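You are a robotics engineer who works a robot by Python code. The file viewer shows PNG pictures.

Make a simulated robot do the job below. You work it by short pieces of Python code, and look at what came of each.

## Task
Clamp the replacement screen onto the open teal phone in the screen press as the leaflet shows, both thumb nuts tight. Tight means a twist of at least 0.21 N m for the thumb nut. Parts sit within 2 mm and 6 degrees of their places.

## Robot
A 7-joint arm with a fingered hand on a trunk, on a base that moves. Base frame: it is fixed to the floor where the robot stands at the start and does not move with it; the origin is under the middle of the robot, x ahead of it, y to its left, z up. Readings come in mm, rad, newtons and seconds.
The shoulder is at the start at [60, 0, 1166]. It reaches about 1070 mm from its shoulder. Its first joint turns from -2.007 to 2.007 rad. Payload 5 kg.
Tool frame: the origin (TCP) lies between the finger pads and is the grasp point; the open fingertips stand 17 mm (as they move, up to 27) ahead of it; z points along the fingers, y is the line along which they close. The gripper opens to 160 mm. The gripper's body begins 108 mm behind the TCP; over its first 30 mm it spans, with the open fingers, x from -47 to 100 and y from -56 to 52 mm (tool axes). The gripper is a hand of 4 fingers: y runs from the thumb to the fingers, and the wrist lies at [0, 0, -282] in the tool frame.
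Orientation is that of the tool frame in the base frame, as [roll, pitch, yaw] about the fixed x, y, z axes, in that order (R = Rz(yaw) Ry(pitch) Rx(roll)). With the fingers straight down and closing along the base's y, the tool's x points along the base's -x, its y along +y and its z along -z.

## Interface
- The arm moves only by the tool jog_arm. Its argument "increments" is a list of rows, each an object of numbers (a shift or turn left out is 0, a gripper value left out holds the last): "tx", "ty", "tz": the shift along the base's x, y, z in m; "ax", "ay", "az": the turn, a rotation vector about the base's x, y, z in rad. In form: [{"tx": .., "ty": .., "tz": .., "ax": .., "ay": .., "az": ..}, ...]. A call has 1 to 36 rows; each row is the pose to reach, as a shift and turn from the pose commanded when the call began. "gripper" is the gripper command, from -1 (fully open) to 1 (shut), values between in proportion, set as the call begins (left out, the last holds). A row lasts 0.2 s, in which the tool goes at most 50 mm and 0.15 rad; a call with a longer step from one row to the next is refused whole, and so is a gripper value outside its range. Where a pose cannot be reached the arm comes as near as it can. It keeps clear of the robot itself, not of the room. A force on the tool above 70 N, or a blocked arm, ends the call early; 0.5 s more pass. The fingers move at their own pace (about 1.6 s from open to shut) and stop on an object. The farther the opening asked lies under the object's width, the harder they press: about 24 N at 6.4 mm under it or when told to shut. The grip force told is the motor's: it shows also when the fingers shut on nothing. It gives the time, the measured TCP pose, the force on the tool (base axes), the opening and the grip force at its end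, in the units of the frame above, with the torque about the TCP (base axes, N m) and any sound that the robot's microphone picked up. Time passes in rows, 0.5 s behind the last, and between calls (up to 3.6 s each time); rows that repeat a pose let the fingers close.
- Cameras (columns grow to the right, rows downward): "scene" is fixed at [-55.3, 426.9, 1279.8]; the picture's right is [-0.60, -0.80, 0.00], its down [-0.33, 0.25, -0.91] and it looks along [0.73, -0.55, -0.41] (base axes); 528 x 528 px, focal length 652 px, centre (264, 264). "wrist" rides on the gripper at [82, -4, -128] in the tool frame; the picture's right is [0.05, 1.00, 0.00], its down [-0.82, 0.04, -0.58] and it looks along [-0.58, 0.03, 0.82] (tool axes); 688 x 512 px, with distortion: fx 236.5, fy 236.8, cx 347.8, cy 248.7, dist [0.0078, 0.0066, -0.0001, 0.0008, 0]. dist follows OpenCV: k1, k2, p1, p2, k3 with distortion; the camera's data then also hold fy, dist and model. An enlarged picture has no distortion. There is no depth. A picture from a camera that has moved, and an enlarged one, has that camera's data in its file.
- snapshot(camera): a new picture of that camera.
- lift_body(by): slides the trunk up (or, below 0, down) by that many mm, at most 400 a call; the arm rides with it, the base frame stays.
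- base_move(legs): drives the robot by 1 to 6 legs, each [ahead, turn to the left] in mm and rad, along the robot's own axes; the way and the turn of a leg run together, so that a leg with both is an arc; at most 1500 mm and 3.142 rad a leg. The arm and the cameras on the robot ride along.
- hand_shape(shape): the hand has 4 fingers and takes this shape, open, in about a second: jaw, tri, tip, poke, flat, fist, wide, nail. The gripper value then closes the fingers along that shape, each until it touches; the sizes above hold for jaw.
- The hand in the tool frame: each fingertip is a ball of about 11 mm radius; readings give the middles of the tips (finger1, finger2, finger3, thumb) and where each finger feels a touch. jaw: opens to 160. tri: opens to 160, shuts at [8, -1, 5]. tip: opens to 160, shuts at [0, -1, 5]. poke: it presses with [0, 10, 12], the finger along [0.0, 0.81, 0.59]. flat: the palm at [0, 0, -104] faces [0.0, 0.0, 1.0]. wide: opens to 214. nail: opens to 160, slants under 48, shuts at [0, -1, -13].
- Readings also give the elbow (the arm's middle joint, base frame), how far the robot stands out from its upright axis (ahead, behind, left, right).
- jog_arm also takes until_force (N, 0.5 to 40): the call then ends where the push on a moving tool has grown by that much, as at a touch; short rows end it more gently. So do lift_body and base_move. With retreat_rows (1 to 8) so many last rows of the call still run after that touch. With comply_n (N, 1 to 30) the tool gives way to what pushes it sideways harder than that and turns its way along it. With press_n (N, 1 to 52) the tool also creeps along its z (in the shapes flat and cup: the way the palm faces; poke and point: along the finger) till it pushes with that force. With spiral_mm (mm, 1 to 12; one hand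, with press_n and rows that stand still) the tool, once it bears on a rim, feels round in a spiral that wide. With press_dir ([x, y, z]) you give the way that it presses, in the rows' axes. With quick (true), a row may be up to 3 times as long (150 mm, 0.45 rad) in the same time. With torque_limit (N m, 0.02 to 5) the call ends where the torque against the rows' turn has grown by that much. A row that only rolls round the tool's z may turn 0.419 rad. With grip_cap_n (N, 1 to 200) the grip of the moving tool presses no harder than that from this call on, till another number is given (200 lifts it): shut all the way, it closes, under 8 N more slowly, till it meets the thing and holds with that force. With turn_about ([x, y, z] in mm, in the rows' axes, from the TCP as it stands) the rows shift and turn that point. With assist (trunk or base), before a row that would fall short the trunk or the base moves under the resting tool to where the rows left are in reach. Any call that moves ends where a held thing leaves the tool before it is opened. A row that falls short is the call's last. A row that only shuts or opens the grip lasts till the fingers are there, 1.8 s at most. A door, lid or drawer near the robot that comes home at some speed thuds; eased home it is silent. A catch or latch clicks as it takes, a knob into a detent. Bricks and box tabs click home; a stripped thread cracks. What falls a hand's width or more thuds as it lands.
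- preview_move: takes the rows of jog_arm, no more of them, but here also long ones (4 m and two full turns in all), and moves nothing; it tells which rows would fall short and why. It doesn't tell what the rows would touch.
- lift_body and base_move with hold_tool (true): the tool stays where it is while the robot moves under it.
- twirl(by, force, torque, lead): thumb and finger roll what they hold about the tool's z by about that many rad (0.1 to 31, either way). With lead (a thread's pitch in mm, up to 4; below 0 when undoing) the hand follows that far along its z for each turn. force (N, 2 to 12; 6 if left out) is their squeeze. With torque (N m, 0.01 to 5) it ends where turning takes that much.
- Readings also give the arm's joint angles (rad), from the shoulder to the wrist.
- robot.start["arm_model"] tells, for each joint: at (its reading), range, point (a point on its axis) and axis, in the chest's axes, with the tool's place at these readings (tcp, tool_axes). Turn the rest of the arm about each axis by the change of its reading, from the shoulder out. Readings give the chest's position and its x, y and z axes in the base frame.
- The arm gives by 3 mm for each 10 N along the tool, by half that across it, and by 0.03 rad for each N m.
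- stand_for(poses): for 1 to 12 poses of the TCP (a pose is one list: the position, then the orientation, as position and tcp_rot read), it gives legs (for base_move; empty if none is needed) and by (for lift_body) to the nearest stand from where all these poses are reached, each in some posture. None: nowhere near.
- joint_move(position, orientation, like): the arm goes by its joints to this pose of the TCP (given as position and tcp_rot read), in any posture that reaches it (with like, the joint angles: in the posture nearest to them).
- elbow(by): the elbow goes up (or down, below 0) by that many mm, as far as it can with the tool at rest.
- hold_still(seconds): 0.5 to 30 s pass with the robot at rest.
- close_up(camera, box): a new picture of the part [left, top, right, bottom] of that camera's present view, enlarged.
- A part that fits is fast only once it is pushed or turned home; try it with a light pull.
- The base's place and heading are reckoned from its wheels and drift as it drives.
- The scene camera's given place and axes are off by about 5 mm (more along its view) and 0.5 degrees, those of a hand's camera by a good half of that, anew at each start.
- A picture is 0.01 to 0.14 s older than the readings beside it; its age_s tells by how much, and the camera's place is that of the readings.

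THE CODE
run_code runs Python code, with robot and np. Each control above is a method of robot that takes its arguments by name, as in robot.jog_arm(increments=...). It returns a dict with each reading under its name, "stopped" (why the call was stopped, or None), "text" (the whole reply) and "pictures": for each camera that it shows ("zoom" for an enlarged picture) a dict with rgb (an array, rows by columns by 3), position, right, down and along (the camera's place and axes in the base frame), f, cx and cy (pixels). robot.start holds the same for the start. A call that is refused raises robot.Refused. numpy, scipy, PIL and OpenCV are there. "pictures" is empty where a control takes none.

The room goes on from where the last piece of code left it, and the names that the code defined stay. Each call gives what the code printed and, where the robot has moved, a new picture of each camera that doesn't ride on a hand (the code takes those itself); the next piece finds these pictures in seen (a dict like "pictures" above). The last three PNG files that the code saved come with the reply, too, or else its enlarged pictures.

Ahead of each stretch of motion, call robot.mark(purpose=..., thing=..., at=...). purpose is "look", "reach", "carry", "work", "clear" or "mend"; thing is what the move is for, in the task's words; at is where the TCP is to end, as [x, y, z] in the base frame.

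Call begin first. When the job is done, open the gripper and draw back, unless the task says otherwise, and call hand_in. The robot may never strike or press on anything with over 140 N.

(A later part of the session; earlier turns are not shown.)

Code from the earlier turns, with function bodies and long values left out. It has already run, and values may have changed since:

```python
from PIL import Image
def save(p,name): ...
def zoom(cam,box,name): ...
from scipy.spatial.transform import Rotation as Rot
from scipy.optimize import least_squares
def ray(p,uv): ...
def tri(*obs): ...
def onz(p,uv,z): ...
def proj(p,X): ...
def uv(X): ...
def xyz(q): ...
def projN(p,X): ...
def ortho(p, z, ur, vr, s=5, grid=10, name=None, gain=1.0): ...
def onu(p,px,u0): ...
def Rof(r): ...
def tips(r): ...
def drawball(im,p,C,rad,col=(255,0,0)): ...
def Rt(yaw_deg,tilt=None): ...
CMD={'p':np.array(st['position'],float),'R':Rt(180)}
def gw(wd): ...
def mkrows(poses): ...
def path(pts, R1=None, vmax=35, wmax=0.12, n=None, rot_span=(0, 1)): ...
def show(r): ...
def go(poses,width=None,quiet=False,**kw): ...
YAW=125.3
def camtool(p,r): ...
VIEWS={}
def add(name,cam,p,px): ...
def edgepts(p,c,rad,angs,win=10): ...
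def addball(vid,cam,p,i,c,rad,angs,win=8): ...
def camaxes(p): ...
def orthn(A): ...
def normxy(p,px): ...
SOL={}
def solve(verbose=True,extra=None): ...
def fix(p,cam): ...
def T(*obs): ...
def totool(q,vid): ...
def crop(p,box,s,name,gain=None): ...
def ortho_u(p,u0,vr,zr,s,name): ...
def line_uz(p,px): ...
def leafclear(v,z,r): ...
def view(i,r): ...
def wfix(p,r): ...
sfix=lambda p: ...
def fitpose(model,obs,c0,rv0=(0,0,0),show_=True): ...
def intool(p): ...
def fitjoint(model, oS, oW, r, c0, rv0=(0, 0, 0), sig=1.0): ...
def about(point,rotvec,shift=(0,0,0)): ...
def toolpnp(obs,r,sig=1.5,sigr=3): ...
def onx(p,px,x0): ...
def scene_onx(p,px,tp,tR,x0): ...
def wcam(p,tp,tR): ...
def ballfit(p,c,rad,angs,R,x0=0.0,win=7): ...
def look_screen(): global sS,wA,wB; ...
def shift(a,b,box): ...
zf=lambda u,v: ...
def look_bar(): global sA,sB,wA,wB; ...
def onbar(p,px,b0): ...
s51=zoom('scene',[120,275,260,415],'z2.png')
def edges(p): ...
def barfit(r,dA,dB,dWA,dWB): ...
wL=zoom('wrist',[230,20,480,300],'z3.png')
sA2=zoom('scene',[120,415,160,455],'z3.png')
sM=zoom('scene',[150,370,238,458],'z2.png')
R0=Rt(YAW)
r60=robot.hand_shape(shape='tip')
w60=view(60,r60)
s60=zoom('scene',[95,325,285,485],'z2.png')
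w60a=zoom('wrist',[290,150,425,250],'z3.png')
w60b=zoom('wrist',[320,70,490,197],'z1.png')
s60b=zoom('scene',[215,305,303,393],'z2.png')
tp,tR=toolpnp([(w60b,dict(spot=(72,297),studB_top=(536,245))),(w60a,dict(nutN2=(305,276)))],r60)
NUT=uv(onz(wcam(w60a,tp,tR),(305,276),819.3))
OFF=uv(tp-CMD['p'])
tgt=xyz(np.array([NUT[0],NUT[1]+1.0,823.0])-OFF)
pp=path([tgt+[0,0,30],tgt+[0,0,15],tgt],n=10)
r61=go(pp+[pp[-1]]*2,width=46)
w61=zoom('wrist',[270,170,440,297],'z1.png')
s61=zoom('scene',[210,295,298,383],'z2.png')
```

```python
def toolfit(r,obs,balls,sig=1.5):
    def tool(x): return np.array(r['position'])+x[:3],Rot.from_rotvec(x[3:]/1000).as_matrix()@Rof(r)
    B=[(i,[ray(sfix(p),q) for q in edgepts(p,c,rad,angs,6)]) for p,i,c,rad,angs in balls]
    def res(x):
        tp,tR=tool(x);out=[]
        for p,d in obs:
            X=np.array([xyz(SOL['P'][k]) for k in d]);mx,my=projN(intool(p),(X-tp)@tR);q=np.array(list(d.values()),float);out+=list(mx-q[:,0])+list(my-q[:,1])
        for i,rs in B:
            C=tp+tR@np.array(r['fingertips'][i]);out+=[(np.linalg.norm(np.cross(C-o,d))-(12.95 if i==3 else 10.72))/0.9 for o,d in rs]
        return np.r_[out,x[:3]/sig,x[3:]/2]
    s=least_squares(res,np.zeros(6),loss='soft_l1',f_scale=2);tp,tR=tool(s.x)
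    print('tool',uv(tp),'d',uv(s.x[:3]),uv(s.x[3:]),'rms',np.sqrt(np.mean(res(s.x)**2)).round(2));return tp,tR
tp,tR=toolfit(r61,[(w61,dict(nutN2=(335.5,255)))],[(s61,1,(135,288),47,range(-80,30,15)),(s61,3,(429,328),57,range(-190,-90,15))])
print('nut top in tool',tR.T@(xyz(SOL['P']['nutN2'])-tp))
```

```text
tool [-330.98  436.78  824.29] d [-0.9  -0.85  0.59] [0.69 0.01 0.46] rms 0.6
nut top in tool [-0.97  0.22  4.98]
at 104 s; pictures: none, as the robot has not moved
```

```python
p0=CMD['p'].copy();Rc=CMD['R']
q=(p0+xyz([-0.9,0.9,-2.2]),Rc)
r62=go([q,q])
r63=go([q]*4,width=15,grip_cap_n=12)
w63=zoom('wrist',[270,170,440,297],'z1.png');s63=zoom('scene',[210,295,298,383],'z2.png')
```

```text
t 104.8 stopped None | uvz [-331.9  438.3  823.3] cmd [-332.8   438.35  820.66] rot [179.85  -0.11 125.31] | F(uvz) [-0.09 -0.92  2.5 ] M [-0.09 -0.01  0.01] | w 45.7 ff 0.1
  tips [[30.1, 120.5, -12.2], [0.3, 31.9, 6.0], [-29.8, 120.6, -12.2], [0.4, -36.2, 4.7]] j [0.098, 0.695, 0.072, 1.983, -0.232, 0.541, -0.714]
   {'touch': [None, [-0.7, 31.5, 17.3], None, None], "joints allow a turn about the tool's z of": [5.061, -2.793]}
t 106.7 stopped None | uvz [-331.9  438.3  822.8] cmd [-332.8   438.35  820.66] rot [179.85  -0.11 125.31] | F(uvz) [ 0.04 -0.58  1.8 ] M [-0.05  0.02  0.  ] | w 25.7 ff 12.2
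  tips [[30.5, 99.5, 4.3], [0.4, 21.9, 6.3], [-30.0, 100.6, 2.2], [-0.1, -23.5, 4.0]] j [0.098, 0.696, 0.072, 1.983, -0.232, 0.541, -0.712]
   {'mean force': [0.26, 0.35, 1.73], 'touch': [None, [0.7, 15.2, 6.9], None, [-1.2, -13.4, 4.1]], "joints allow a turn about the tool's z of": [5.061, -2.793]}
at 107 s; pictures: scene, z1.png, z2.png
```

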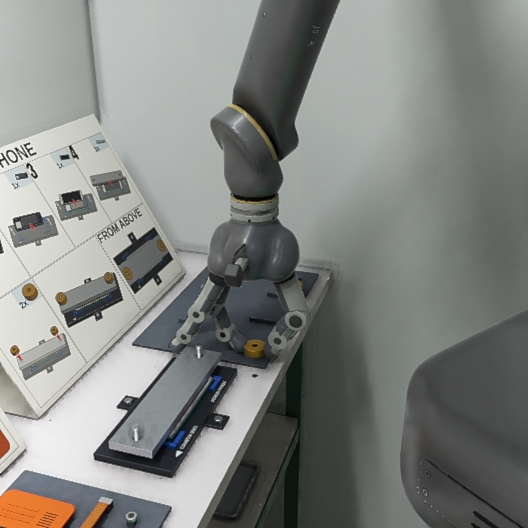

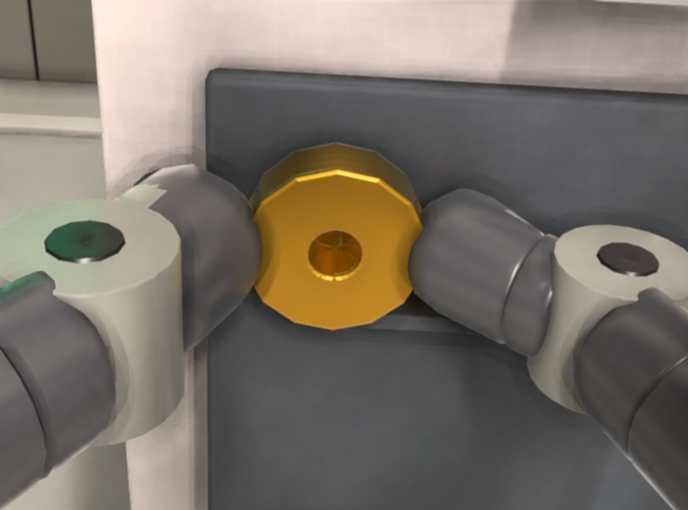

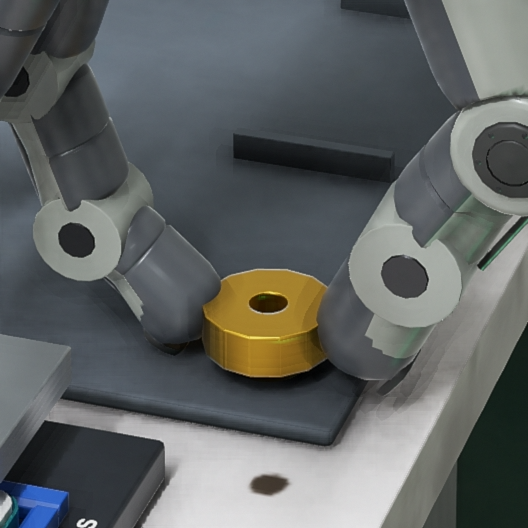

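```python
robot.mark(purpose='carry',thing='thumb nut',at=[float(x) for x in xyz([-271.8,491.8,862])])
p0=CMD['p'].copy();Rc=CMD['R']
up=[(p0+[0,0,dz],Rc) for dz in (2,5,10)]
CMD['p']=up[-1][0];OFF=np.array([0.7,-0.3,0.8])
tgt=xyz(np.array([-271.8,492.0,869.5])-OFF)
pp=path([p0+[0,0,55],p0+[0,0,62],tgt+[0,0,18],tgt],vmax=15)
CMD['p']=p0
print([uv(p).round(0).tolist() for p,R in up+pp])
r64=go(up+pp[1:]+[pp[-1]])
def look_nut(sbox):
    global wN,wL,sN
    wN=zoom('wrist',[295,190,410,275],'z1.png');wL=zoom('wrist',[240,20,480,300],'z2.png');sN=zoom('scene',sbox,'z3.png')
look_nut([155,290,243,378])
```

```text
[[-333.0, 438.0, 823.0], [-333.0, 438.0, 826.0], [-333.0, 438.0, 831.0], [-333.0, 438.0, 833.0], [-333.0, 438.0, 841.0], [-332.0, 439.0, 854.0], [-328.0, 443.0, 867.0], [-319.0, 451.0, 876.0], [-309.0, 460.0, 879.0], [-298.0, 470.0, 880.0], [-287.0, 479.0, 879.0], [-278.0, 488.0, 876.0], [-273.0, 492.0, 871.0], [-273.0, 492.0, 869.0]]
t 109.6 stopped None | uvz [-270.32  490.47  870.2 ] cmd [-272.5  492.3  868.7] rot [179.97  -0.11 125.19] | F(uvz) [ 0.04  0.64 -0.8 ] M [ 0.01 -0.02 -0.02] | w 25.4 ff 11.4
  tips [[29.7, 103.1, 2.1], [0.4, 21.9, 6.3], [-30.0, 98.5, 2.5], [-0.1, -23.5, 4.0]] j [-0.056, 0.614, 0.084, 1.957, -0.257, 0.668, -0.593]
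   {'touch': [None, [0.2, 13.8, 5.9], None, [-1.6, -13.6, 5.0]], "joints allow a turn about the tool's z of": [5.236, -2.967]}
at 110 s; pictures: scene, z1.png, z2.png, z3.png
```

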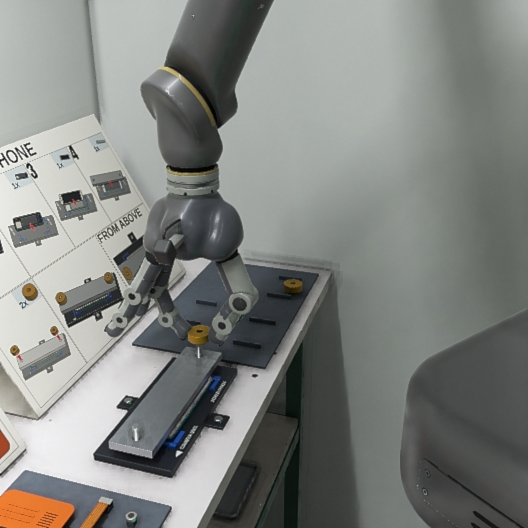

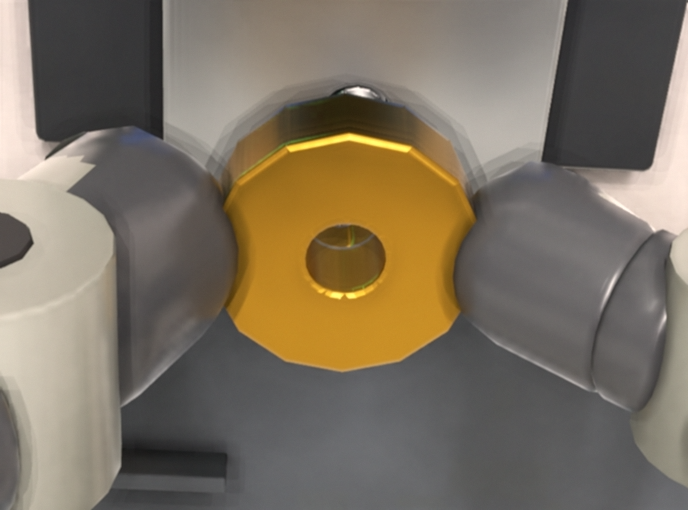

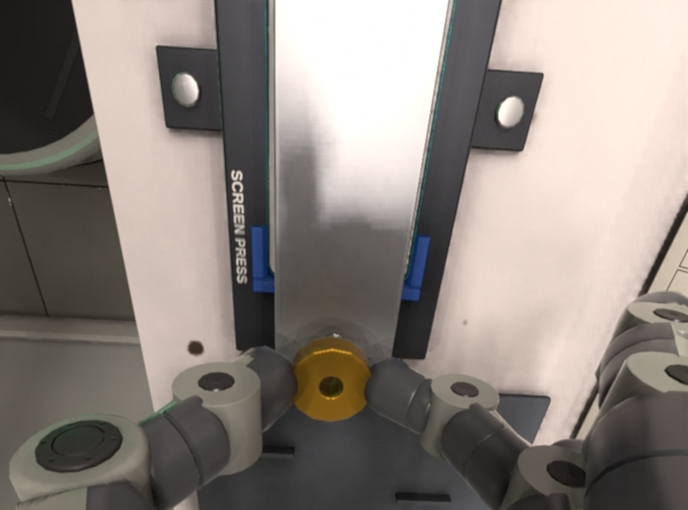

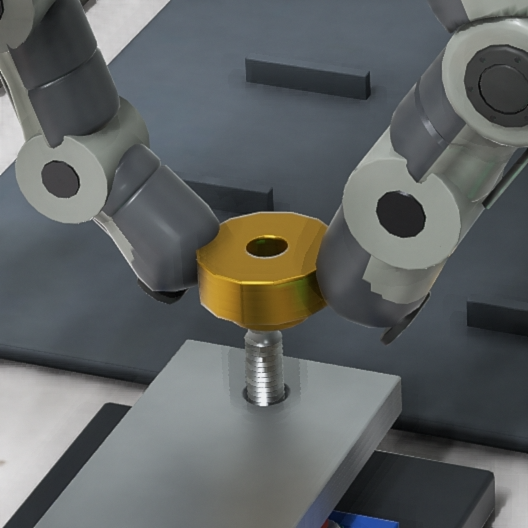

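```python
def nutfit(items,c0):
    # items: (camera, kind, pixels); kind 'c' centre of top, 'top' vertices of top face, 'bot' vertices of lower edge
    def res(x):
        C=xyz(x[:3]);n=xyz([x[3],x[4],1]);n/=np.linalg.norm(n);out=[]
        for p,kind,pts in items:
            for q in pts:
                if kind=='c': out+=list(proj(p,C)-np.array(q))
                else:
                    o,d=ray(p,q);Cc=C-n*(x[5] if kind=='bot' else 0.3);X=o+d*((Cc-o)@n)/(d@n);rr=X-Cc
                    E=Cc+rr/np.linalg.norm(rr)*(x[6] if kind!='line' else x[6]-0.35);out.append(np.sign(np.linalg.norm(rr)-np.linalg.norm(E-Cc))*np.linalg.norm(proj(p,E)-np.array(q)))
        return np.r_[out,(x[5]-11.7)/0.3,(x[6]-14.9)/0.15]
    s=least_squares(res,np.r_[c0,0,0,11.7,14.9],loss='soft_l1',f_scale=1.5);x=s.x
    print('nut top',x[:3],'tilt deg (u,v)',np.degrees(x[3:5]),'h,R',x[5:],'rms',np.sqrt(np.mean(s.fun**2)).round(2));return x
tp,tR=toolfit(r64,[(wL,dict(screw1=(186,89),screw2=(510,111.5),spot=(195,347)))],[(sN,1,(173,245),47,range(-150,-40,15)),(sN,3,(373,271),57,range(-190,-90,15))])
W=wcam(wN,tp,tR);S=sfix(sN)
x=nutfit([(W,'c',[(345,261)]),(W,'top',[(342,372),(401,361),(285,359),(242,326)]),(W,'line',[(349,136),(409,148),(289,143)]),(W,'bot',[(355,95),(408,107),(298,102)]),
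 (S,'c',[(267,245.5)]),(S,'top',[(225,218),(256,212),(291,213)]),(S,'line',[(239,281),(276,284),(306,276)]),(S,'bot',[(209,311),(246,328),(282,330)])],(-271,492,865))
print('in tool',tR.T@(xyz(x[:3])-tp),'OFF',uv(tp-CMD['p']))
print('stud seen in scene',uv(onz(S,(262,333),845.05)))
# check of the method on the nut as it stood on the tray
S=sfix(s60b);nutfit([(S,'c',[(244,242)]),(S,'top',[(243,209),(211,213),(276,212)]),(S,'line',[(222,277),(255,278),(286,270),(193,268)]),(S,'bot',[(224,316),(256,317),(196,306)])],(-332,437,819.3));
```

```text
tool [-270.88  490.26  869.95] d [-0.55 -0.21 -0.25] [-0.76  0.33 -0.14] rms 0.48
nut top [-271.3   490.4   865.52] tilt deg (u,v) [ 2.18 -1.06] h,R [10.99 14.85] rms 1.63
in tool [-0.43  0.13  4.43] OFF [ 1.62 -2.04  1.25]
stud seen in scene [-269.55  491.9   845.05]
nut top [-373.51  450.98  792.49] tilt deg (u,v) [ 3.15 -0.04] h,R [11.1  14.97] rms 1.04
at 110 s; pictures: none, as the robot has not moved
```

```python
p0=CMD['p'].copy();Rc=CMD['R']
r65=go([(p0+xyz([-0.3,2.0,dz]),Rc) for dz in (-0.5,-2,-3.5,-5,-6.5,-8,-9.5,-11)],until_force=3)
look_nut([155,295,243,383])
```

```text
t 111.6 stopped None | uvz [-270.62  492.96  858.9 ] cmd [-272.8  494.3  857.7] rot [179.97  -0.23 125.31] | F(uvz) [-0.54  0.6  -0.7 ] M [0.01 0.02 0.  ] | w 25.3 ff 11.2
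  tips [[29.7, 103.1, 2.1], [0.4, 21.9, 6.3], [-30.0, 98.5, 2.5], [-0.1, -23.5, 4.0]] j [-0.058, 0.641, 0.082, 1.946, -0.255, 0.649, -0.586]
   {'touch': [None, [1.8, 14.7, 6.1], None, [-1.4, -14.2, 3.7]], "joints allow a turn about the tool's z of": [5.061, -2.967]}
at 112 s; pictures: scene, z1.png, z2.png, z3.png
```

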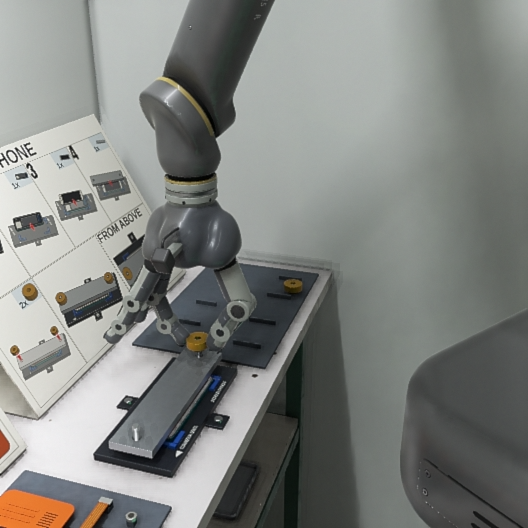

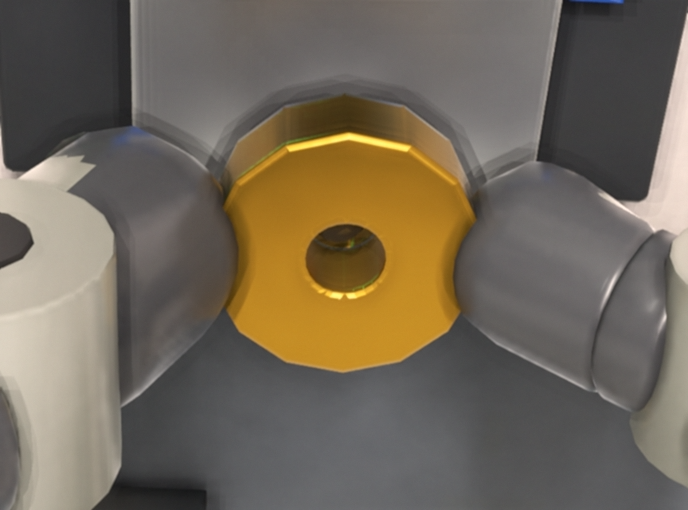

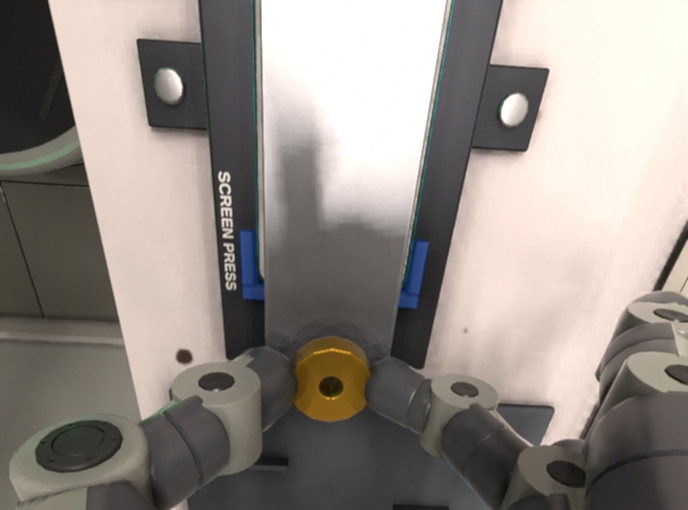

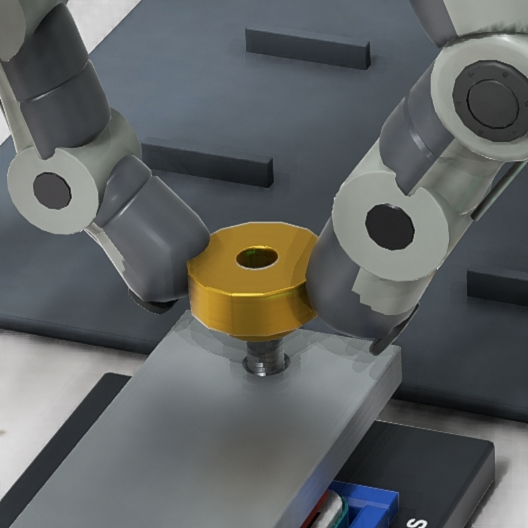

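```python
p0=CMD['p'].copy();Rc=CMD['R']
r66=go([(p0+xyz([-0.2,0,dz]),Rc) for dz in (-1,-2,-3,-4,-5,-6,-7)],until_force=2.5)
look_nut([155,295,243,383])
```

```text
t 113.7 stopped stopped in row 7: the force on the tool changed by as much as was asked; the commanded pose now lies on the row's line, as far along as the tool got | uvz [-271.39  493.88  852.2 ] cmd [-271.39  493.88  852.2 ] rot [179.85  -0.11 125.31] | F(uvz) [-0.43 -0.43  1.3 ] M [-0.01  0.01  0.  ] | w 25.0 ff 12.0
  tips [[29.7, 103.1, 2.1], [0.4, 21.9, 6.3], [-30.0, 98.5, 2.5], [-0.1, -23.5, 4.0]] j [-0.058, 0.653, 0.08, 1.944, -0.251, 0.634, -0.581]
   {'touch': [None, [0.9, 14.4, 5.9], None, [-1.0, -14.3, 4.1]], "joints allow a turn about the tool's z of": [5.061, -2.967], 'stopped in row 7': "the force on the tool changed by as much as was asked; the commanded pose now lies on the row's line, as far along as the tool got"}
at 114 s; pictures: scene, z1.png, z2.png, z3.png
```

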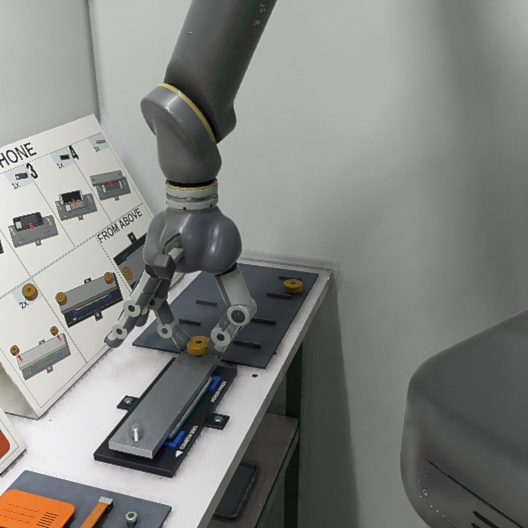

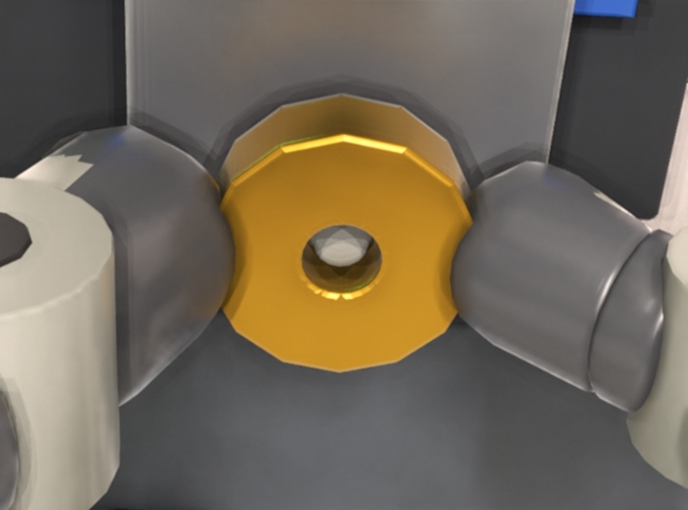

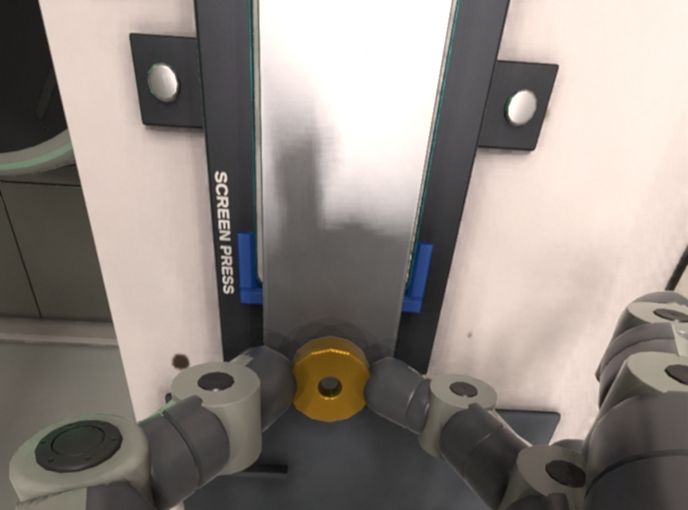

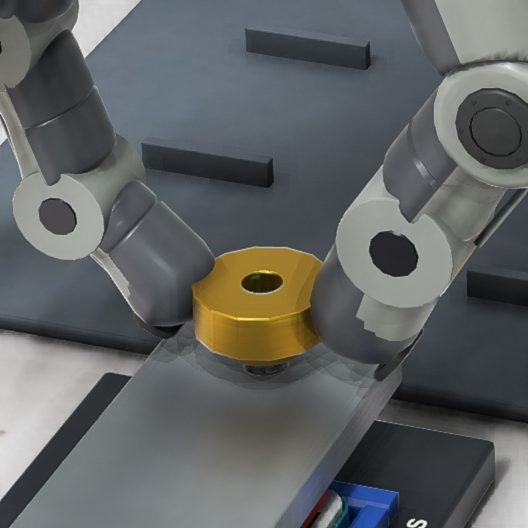

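```python
def nutz(p,px,stud):
    o,d=ray(sfix(p),px);o=uv(o);d=uv(d);s=SOL['P'][stud];t=((s[:2]-o[:2])@d[:2])/(d[:2]@d[:2]);return o+t*d
print('nut top',nutz(sN,(262,282),'studB_top'))
robot.mark(purpose='work',thing='thumb nut',at=[float(x) for x in CMD['p']+[0,0,-2]])
r67=robot.twirl(by=12.6,force=6,torque=0.06,lead=1.0);show(r67);print(r67['text'])
look_nut([155,295,243,383])
```

```text
nut top [-271.78  492.68  848.74]
t 154.2 stopped None | uvz [-271.64  493.71  851.4 ] cmd [-271.39  493.88  852.2 ] rot [179.79   0.06 -57.01] | F(uvz) [0.55 0.27 0.5 ] M [0.   0.   0.06] | w 34.9 ff 0.1
  tips [[30.6, 125.3, -14.5], [-0.2, 29.4, 5.2], [-30.3, 123.2, -13.7], [-0.6, -31.1, 4.8]] j [-0.759, 0.841, -0.787, 1.944, 0.654, 0.873, 1.775]
   {'mean force': [0.08, 0.03, -0.36], 'fingers rolled': 12.601, 'strokes': 5}
time_s: 154.2
position: [559.9, 63.6, 851.4]
tcp_rot: [3.138, 0.001, -0.995]
force: [-0.1, 0.6, 0.5]
mean force: [0.08, 0.03, -0.36]
moment: [0.0, 0.0, 0.06]
gripper_width: 34.9
finger_force: 0.1
shape: tip
fingertips: [[30.6, 125.3, -14.5], [-0.2, 29.4, 5.2], [-30.3, 123.2, -13.7], [-0.6, -31.1, 4.8]]
joint angles: [-0.759, 0.841, -0.787, 1.944, 0.654, 0.873, 1.775]
elbow: [301.2, 190.3, 1403.5]
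trunk travel left (down, up): [-775.0, 215.0]
robot x, y, heading: [4.4, 6.1, 0.001]
stands out: [637.0, 302.0, 345.0, 345.0]
chest position: [0.9, 0.9, 1165.8]
chest axes: [[1.0, 0.0, -0.0001], [0.0, 1.0, -0.0001], [0.0001, 0.0001, 1.0]]
fingers rolled: 12.601
strokes: 5
at 154 s; pictures: scene, z1.png, z2.png, z3.png
```

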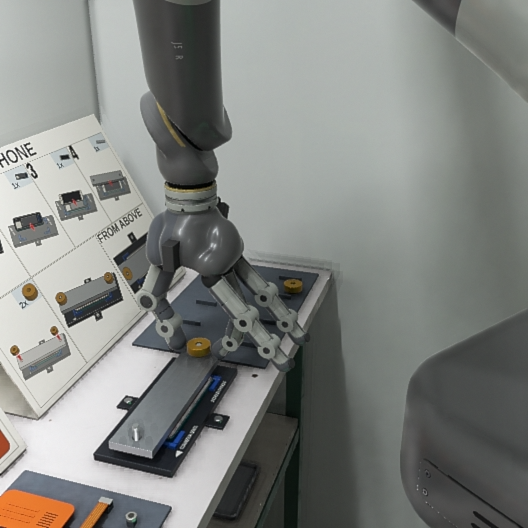

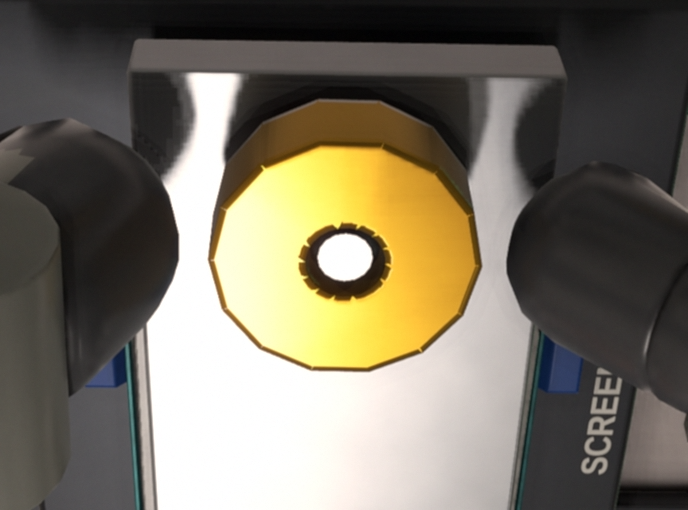

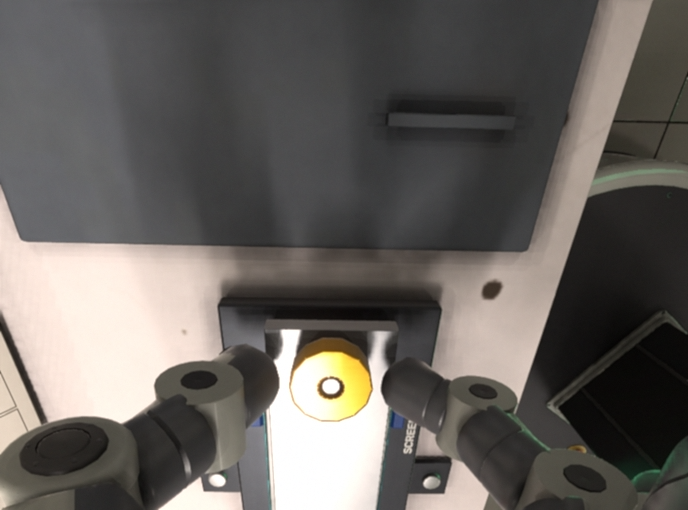

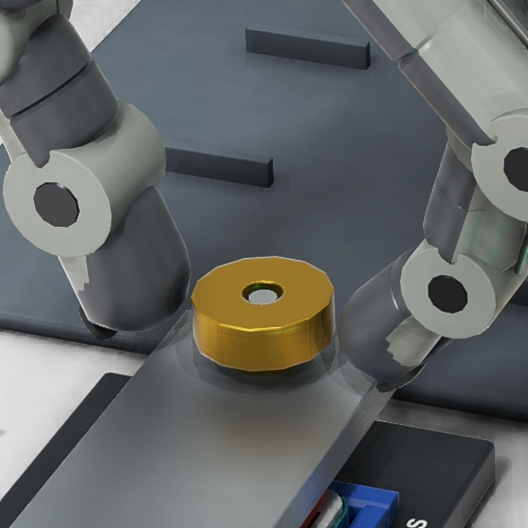

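```python
print('nut top',nutz(sN,(263,291.5),'studB_top'))
r68=robot.twirl(by=6.3,force=8,torque=0.08,lead=0.4);show(r68);print(r68['text'][-400:])
look_nut([155,295,243,383])
```

```text
nut top [-271.82  492.57  846.42]
t 187.7 stopped None | uvz [-271.44  493.6   851.3 ] cmd [-271.39  493.88  852.2 ] rot [179.51  -0.52 -58.21] | F(uvz) [-0.37  0.35  0.1 ] M [-0.   -0.03  0.  ] | w 52.0 ff 0.2
  tips [[30.6, 123.7, -15.3], [-0.2, 36.4, 6.8], [-30.5, 124.5, -15.7], [-0.2, -39.9, 4.0]] j [-0.798, 0.867, -0.833, 1.944, 0.686, 0.895, 1.77]
   {'mean force': [0.12, -0.16, 0.08], 'fingers rolled': 6.301, 'strokes': 4}
24.5, -15.7], [-0.2, -39.9, 4.0]]
joint angles: [-0.798, 0.867, -0.833, 1.944, 0.686, 0.895, 1.77]
elbow: [299.8, 202.2, 1395.5]
trunk travel left (down, up): [-775.0, 215.0]
robot x, y, heading: [4.4, 6.1, 0.001]
stands out: [642.0, 302.0, 345.0, 345.0]
chest position: [0.9, 1.0, 1166.1]
chest axes: [[1.0, 0.0, -0.0001], [0.0, 1.0, -0.0001], [0.0001, 0.0001, 1.0]]
fingers rolled: 6.301
strokes: 4
at 188 s; pictures: scene, z1.png, z2.png, z3.png
```

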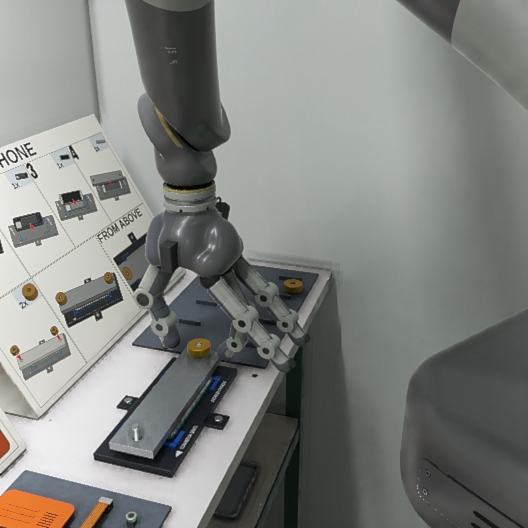

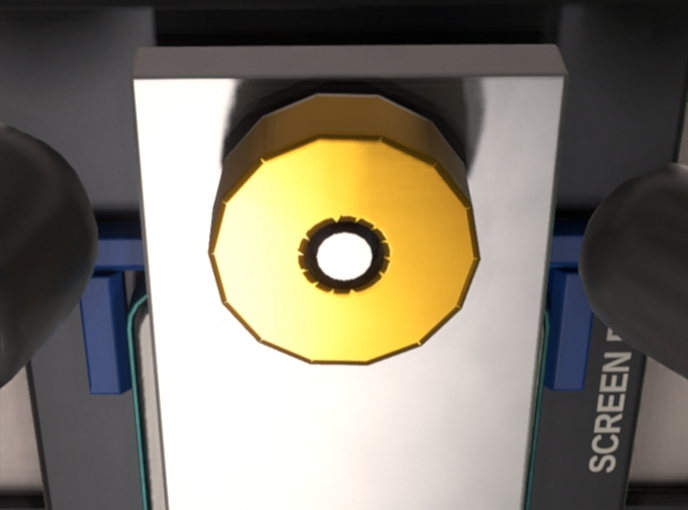

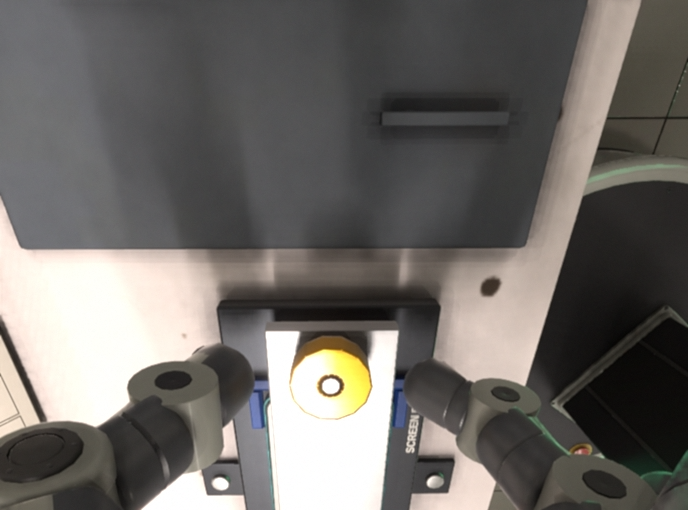

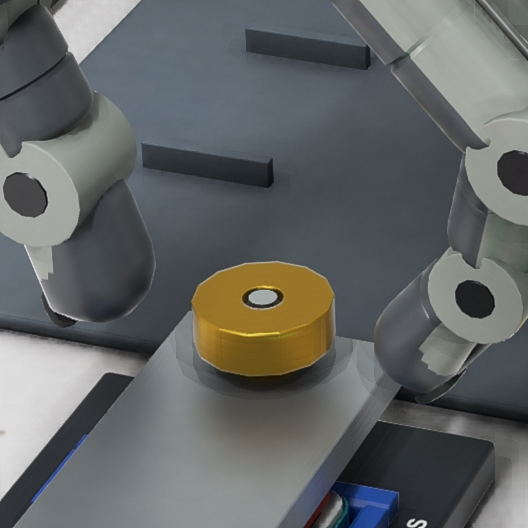

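```python
import inspect
S=robot.snapshot(camera='scene')['pictures']['scene']; save(S,'s.png')
sB=zoom('scene',[155,295,243,383],'z3.png')
W=robot.snapshot(camera='wrist')['pictures']['wrist']; save(W,'w.png')
print({k:np.round(v,1) for k,v in SOL['P'].items()})
```

```text
{'arrow_far': array([-118.7,  455. ,  809.2]), 'arrow_near': array([-118.9,  448. ,  808.9]), 'arrowtip': array([-109.7,  451.6,  809. ]), 'bar_c1': array([-325.1,  473. ,  823.8]), 'bar_c2': array([-325. ,  521.9,  815.9]), 'bar_c3': array([-522.5,  473.2,  823.6]), 'bar_c4': array([-522.4,  522.1,  816.1]), 'bar_holeF': array([-507.7,  497.4,  820.1]), 'bar_holeN': array([-339.6,  497.4,  820.1]), 'brA_f_out': array([-119.2,  528.1,  813.4]), 'brA_n_in': array([-119.2,  482.7,  813.2]), 'brA_n_out': array([-119.3,  457.1,  814.8]), 'nutF': array([-535.6,  440.9,  819.6]), 'nutN': array([-336.3,  442.9,  819.6]), 'p12_batt_a': array([-228.4,  510.7,  832. ]), 'p12_blue_c': array([-243. ,  508.4,  832.3]), 'p12_blue_d': array([-234.1,  508.8,  831.5]), 'p12_plate_a': array([-154.5,  470. ,  833. ]), 'p12_plate_b': array([-132.5,  470.2,  832.7]), 'p12_plate_c': array([-154.9,  499.9,  832.4]), 'p12_plate_d': array([-132.9,  500.3,  833. ]), 'p12_ring': array([-138.8,  509.1,  832.4]), 'p12_strip2': array([-133.4,  466.3,  833. ]), 'p12_strip3': array([-242.8,  516.6,  831.6]), 'p12_strip4': array([-134.3,  518.2,  832.3]), 'p5_batt_d': array([-376.7,  596.5,  811.7]), 'p5_blue_c': array([-459.4,  595. ,  812.3]), 'p5_blue_d': array([-449.7,  594.6,  812.3]), 'p5_plate_a': array([-371.8,  555.7,  821.2]), 'p5_plate_b': array([-349.9,  555.5,  821.2]), 'p5_plate_c': array([-371.6,  585. ,  814.5]), 'p5_plate_d': array([-349.8,  584.8,  814.6]), 'p5_ring': array([-355.5,  593.6,  812.5]), 'p5_strip2':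 array([-350.9,  551.7,  822.1]), 'p5_strip3': array([-458.8,  602.8,  810.1]), 'p5_strip4': array([-350.6,  602.3,  810.6]), 'ph_batt_a': array([-444.9,  590.8,  816.5]), 'ph_batt_b': array([-444.3,  550.7,  817.5]), 'ph_batt_c': array([-376.7,  550.4,  816.9]), 'ph_batt_d': array([-376.6,  590.6,  816.7]), 'ph_plate_a': array([-371.7,  548.6,  816.9]), 'ph_plate_b': array([-349.8,  548.3,  817.1]), 'ph_plate_c': array([-371.5,  578.7,  816.9]), 'ph_plate_d': array([-349.4,  578.4,  817.3]), 'ph_ring': array([-355.3,  587.4,  816.9]), 'ph_strip1': array([-458.6,  544.9,  816.7]), 'ph_strip2': array([-350.7,  544.5,  816.9]), 'ph_strip3': array([-458.5,  596.9,  816.9]), 'ph_strip4': array([-350.5,  596.4,  817.1]), 'scr_blk_botL': array([-540.2,  581.5,  807.4]), 'scr_blk_botR': array([-589.9,  581.1,  807.1]), 'scr_blk_camL': array([-538.8,  482.3,  813.8]), 'scr_blk_camR': array([-588.6,  481.7,  813.6]), 'scr_cam': array([-548.6,  475.3,  814.1]), 'screw1': array([-187.5,  434.6,  805.8]), 'screw2': array([-187.6,  550.7,  805.7]), 'spot': array([-291.5,  425.1,  799.5]), 'studA_top': array([-103.7,  492.5,  845.2]), 'studB_top': array([-271.8,  492.6,  845.1]), 'tray_c': array([-617. ,  612.3,  802.7]), 'bar2_c3': array([-526.7,  475.2,  825.7]), 'bar2_c4': array([-521.6,  523.7,  815.9]), 'bar3_c3': array([-509.5,  471.2,  824.6]), 'bar3_c4': array([-506.2,  519.3,  816.1]), 'bar3_hF': array([-493.2,  494.5,  820.6]), 'tray2_c': array([-612.3,  610.2,  802.7]), 'nutN2': array([-331.9,  437. ,  819.3])}
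at 188 s; pictures: s.png, z3.png, w.png
```

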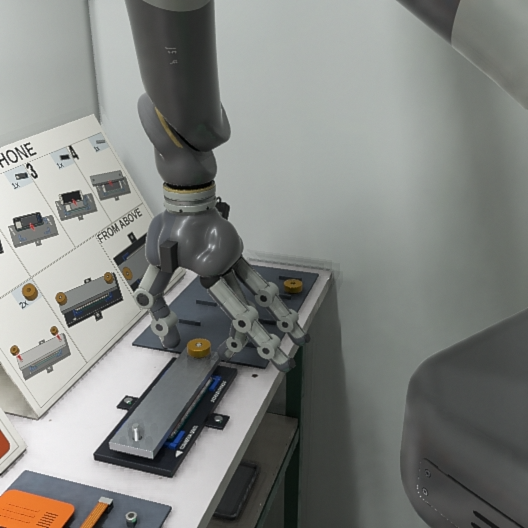

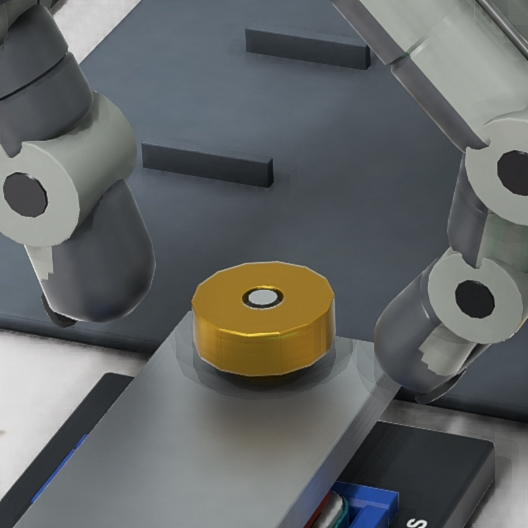

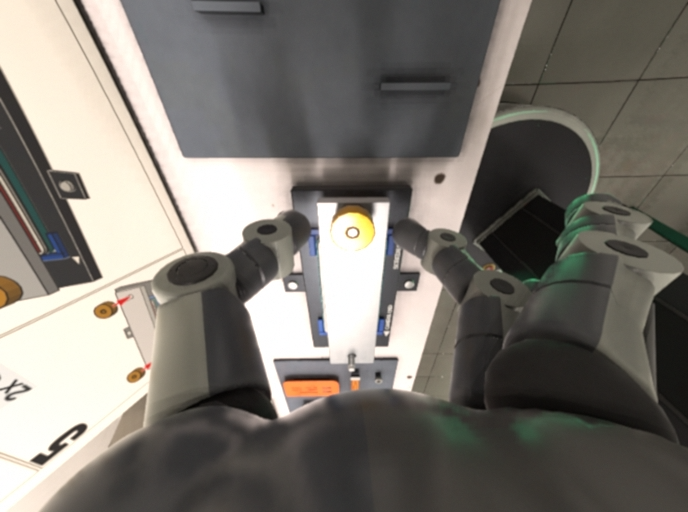

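```python
a=zoom('scene',[0,230,150,380],'z1.png')
b=zoom('scene',[0,110,150,260],'z2.png')
c=zoom('scene',[250,250,338,338],'z3.png')
print(nutz(sB,(263,297),'studB_top'))
```

```text
[-271.8   492.62  845.07]
at 188 s; pictures: z1.png, z2.png, z3.png
```

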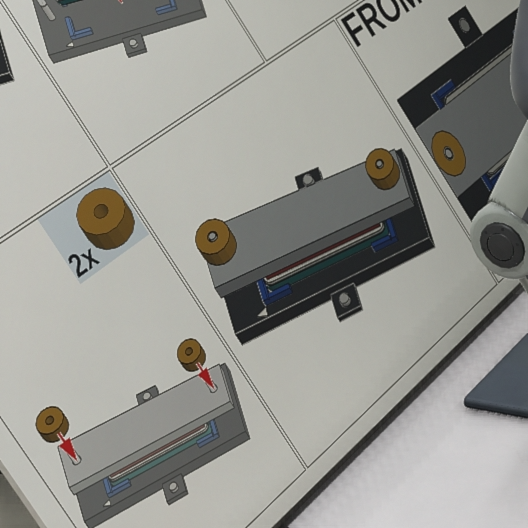

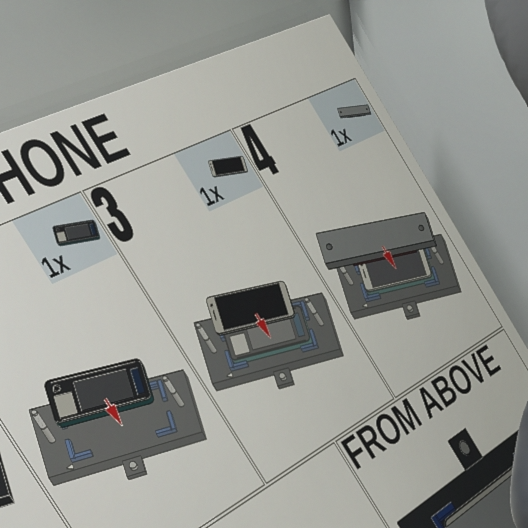

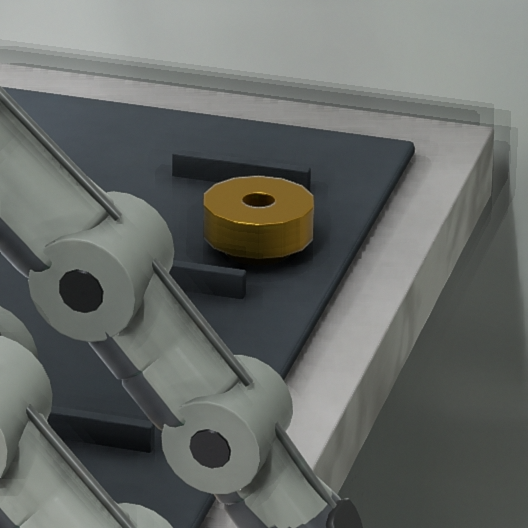

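```python
sA=zoom('scene',[95,385,183,473],'z1.png')
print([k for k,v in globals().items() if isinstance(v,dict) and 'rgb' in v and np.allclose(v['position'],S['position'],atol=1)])
for z in (829,830,831):
    print(z,proj(sfix(sA),xyz([-103.7,492.5,z])),proj(sfix(sB),xyz([-271.8,492.6,z])))
print(proj(sfix(sA),xyz(SOL['P']['studA_top'])))
```

```text
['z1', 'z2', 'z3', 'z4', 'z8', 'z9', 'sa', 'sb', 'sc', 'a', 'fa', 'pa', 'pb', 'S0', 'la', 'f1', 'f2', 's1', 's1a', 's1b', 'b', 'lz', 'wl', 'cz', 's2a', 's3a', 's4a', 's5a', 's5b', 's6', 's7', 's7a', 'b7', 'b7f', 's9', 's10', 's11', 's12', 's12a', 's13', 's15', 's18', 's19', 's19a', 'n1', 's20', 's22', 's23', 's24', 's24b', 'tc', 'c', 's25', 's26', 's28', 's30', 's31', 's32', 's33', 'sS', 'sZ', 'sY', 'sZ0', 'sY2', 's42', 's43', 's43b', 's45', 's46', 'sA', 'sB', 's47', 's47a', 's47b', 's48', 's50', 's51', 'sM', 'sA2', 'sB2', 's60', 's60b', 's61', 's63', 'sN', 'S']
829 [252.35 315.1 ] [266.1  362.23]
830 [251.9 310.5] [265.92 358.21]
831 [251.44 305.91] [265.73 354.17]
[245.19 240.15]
at 188 s; pictures: z1.png
```

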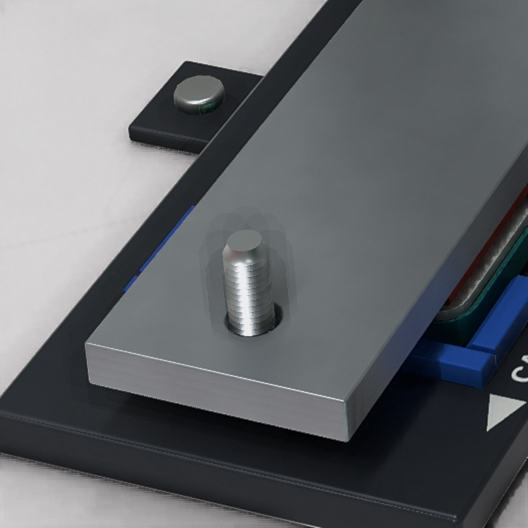

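```python
for k in ['sA2','sB2','sM','s60','s60b','s61','s63','s51','s50']:
    p=globals()[k]; print(k,p['rgb'].shape,round(p['f'],1),round(p['cx'],1),round(p['cy'],1), np.round(p['along'],3))
print('now',round(sA['f'],1),round(sA['cx'],1),round(sA['cy'],1), np.round(sA['along'],3))
Image.fromarray(np.hstack([sA2['rgb'],sA['rgb']])).save('z1.png')
```

```text
sA2 (528, 528, 3) 8603.3 1900.8 -1993.2 [ 0.73 -0.55 -0.41]
sB2 (528, 528, 3) 8603.3 1108.8 -897.6 [ 0.73 -0.55 -0.41]
sM (528, 528, 3) 3910.6 684.0 -636.0 [ 0.73 -0.55 -0.41]
s60 (528, 528, 3) 1811.2 469.6 -127.8 [ 0.73 -0.55 -0.41]
s60b (528, 528, 3) 3910.6 294.0 -246.0 [ 0.73 -0.55 -0.41]
s61 (528, 528, 3) 3910.6 324.0 -186.0 [ 0.73 -0.55 -0.41]
s63 (528, 528, 3) 3910.6 324.0 -186.0 [ 0.73 -0.55 -0.41]
s51 (528, 528, 3) 2458.1 543.1 -41.5 [ 0.73 -0.55 -0.41]
s50 (528, 528, 3) 2458.1 543.1 -60.3 [ 0.73 -0.55 -0.41]
now 3910.6 1014.0 -726.0 [ 0.73 -0.55 -0.41]
at 188 s; pictures: z1.png
```

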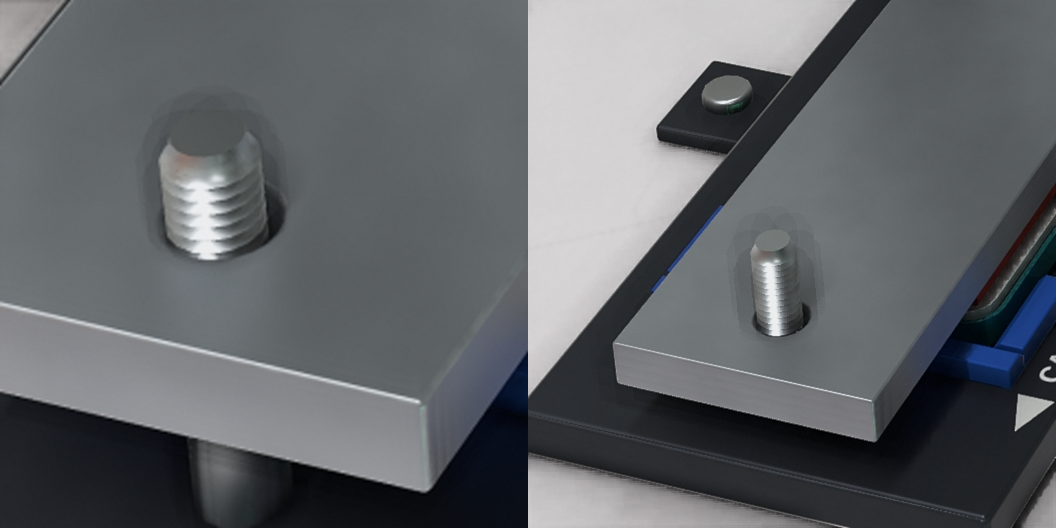

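```python
m2=zoom('scene',[150,370,238,458],'z1.png')
Image.fromarray(np.hstack([sM['rgb'],m2['rgb']])).save('z1.png')
m3=zoom('scene',[120,275,260,415],'z2.png')
Image.fromarray(np.hstack([s51['rgb'],m3['rgb']])).save('z2.png')
```

```text
at 188 s; pictures: z1.png, z2.png
```

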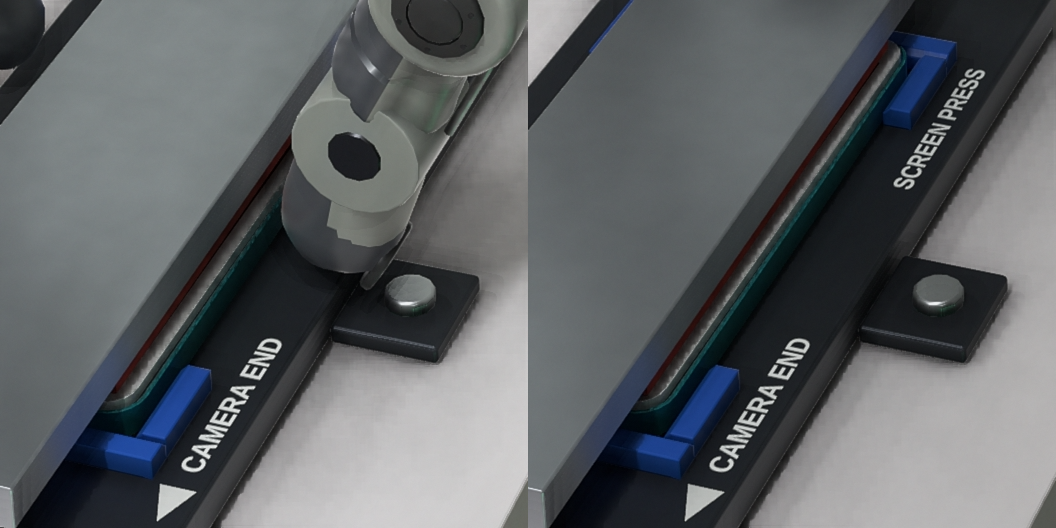

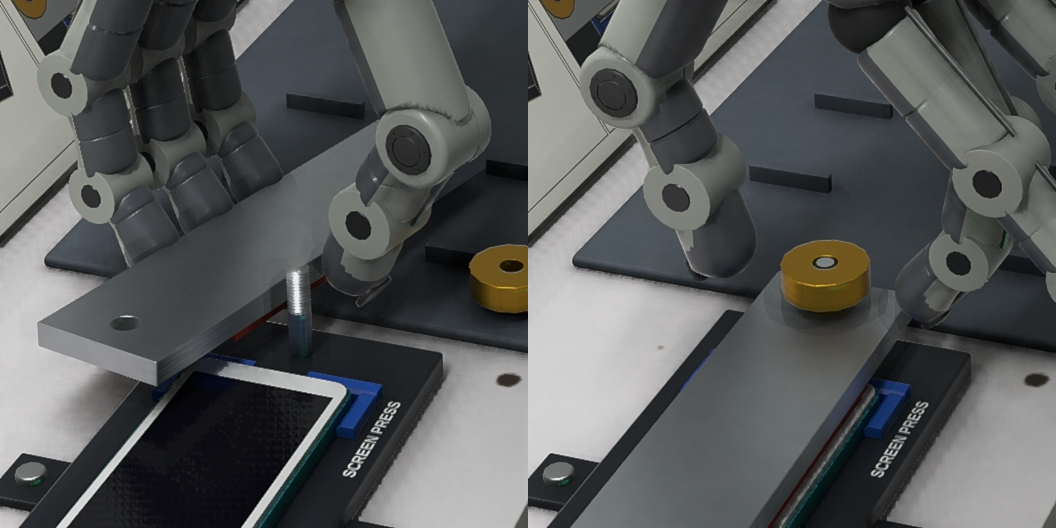

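```python
print(uv(onz(sfix(c),(257,199),819.3)))
t1=zoom('scene',[170,245,340,415],'z1.png')
save(s60,'z2.png')
t2=zoom('wrist',[120,0,540,200],'z3.png')
```

```text
[-530.46  440.01  819.3 ]
at 188 s; pictures: z1.png, z2.png, z3.png
```

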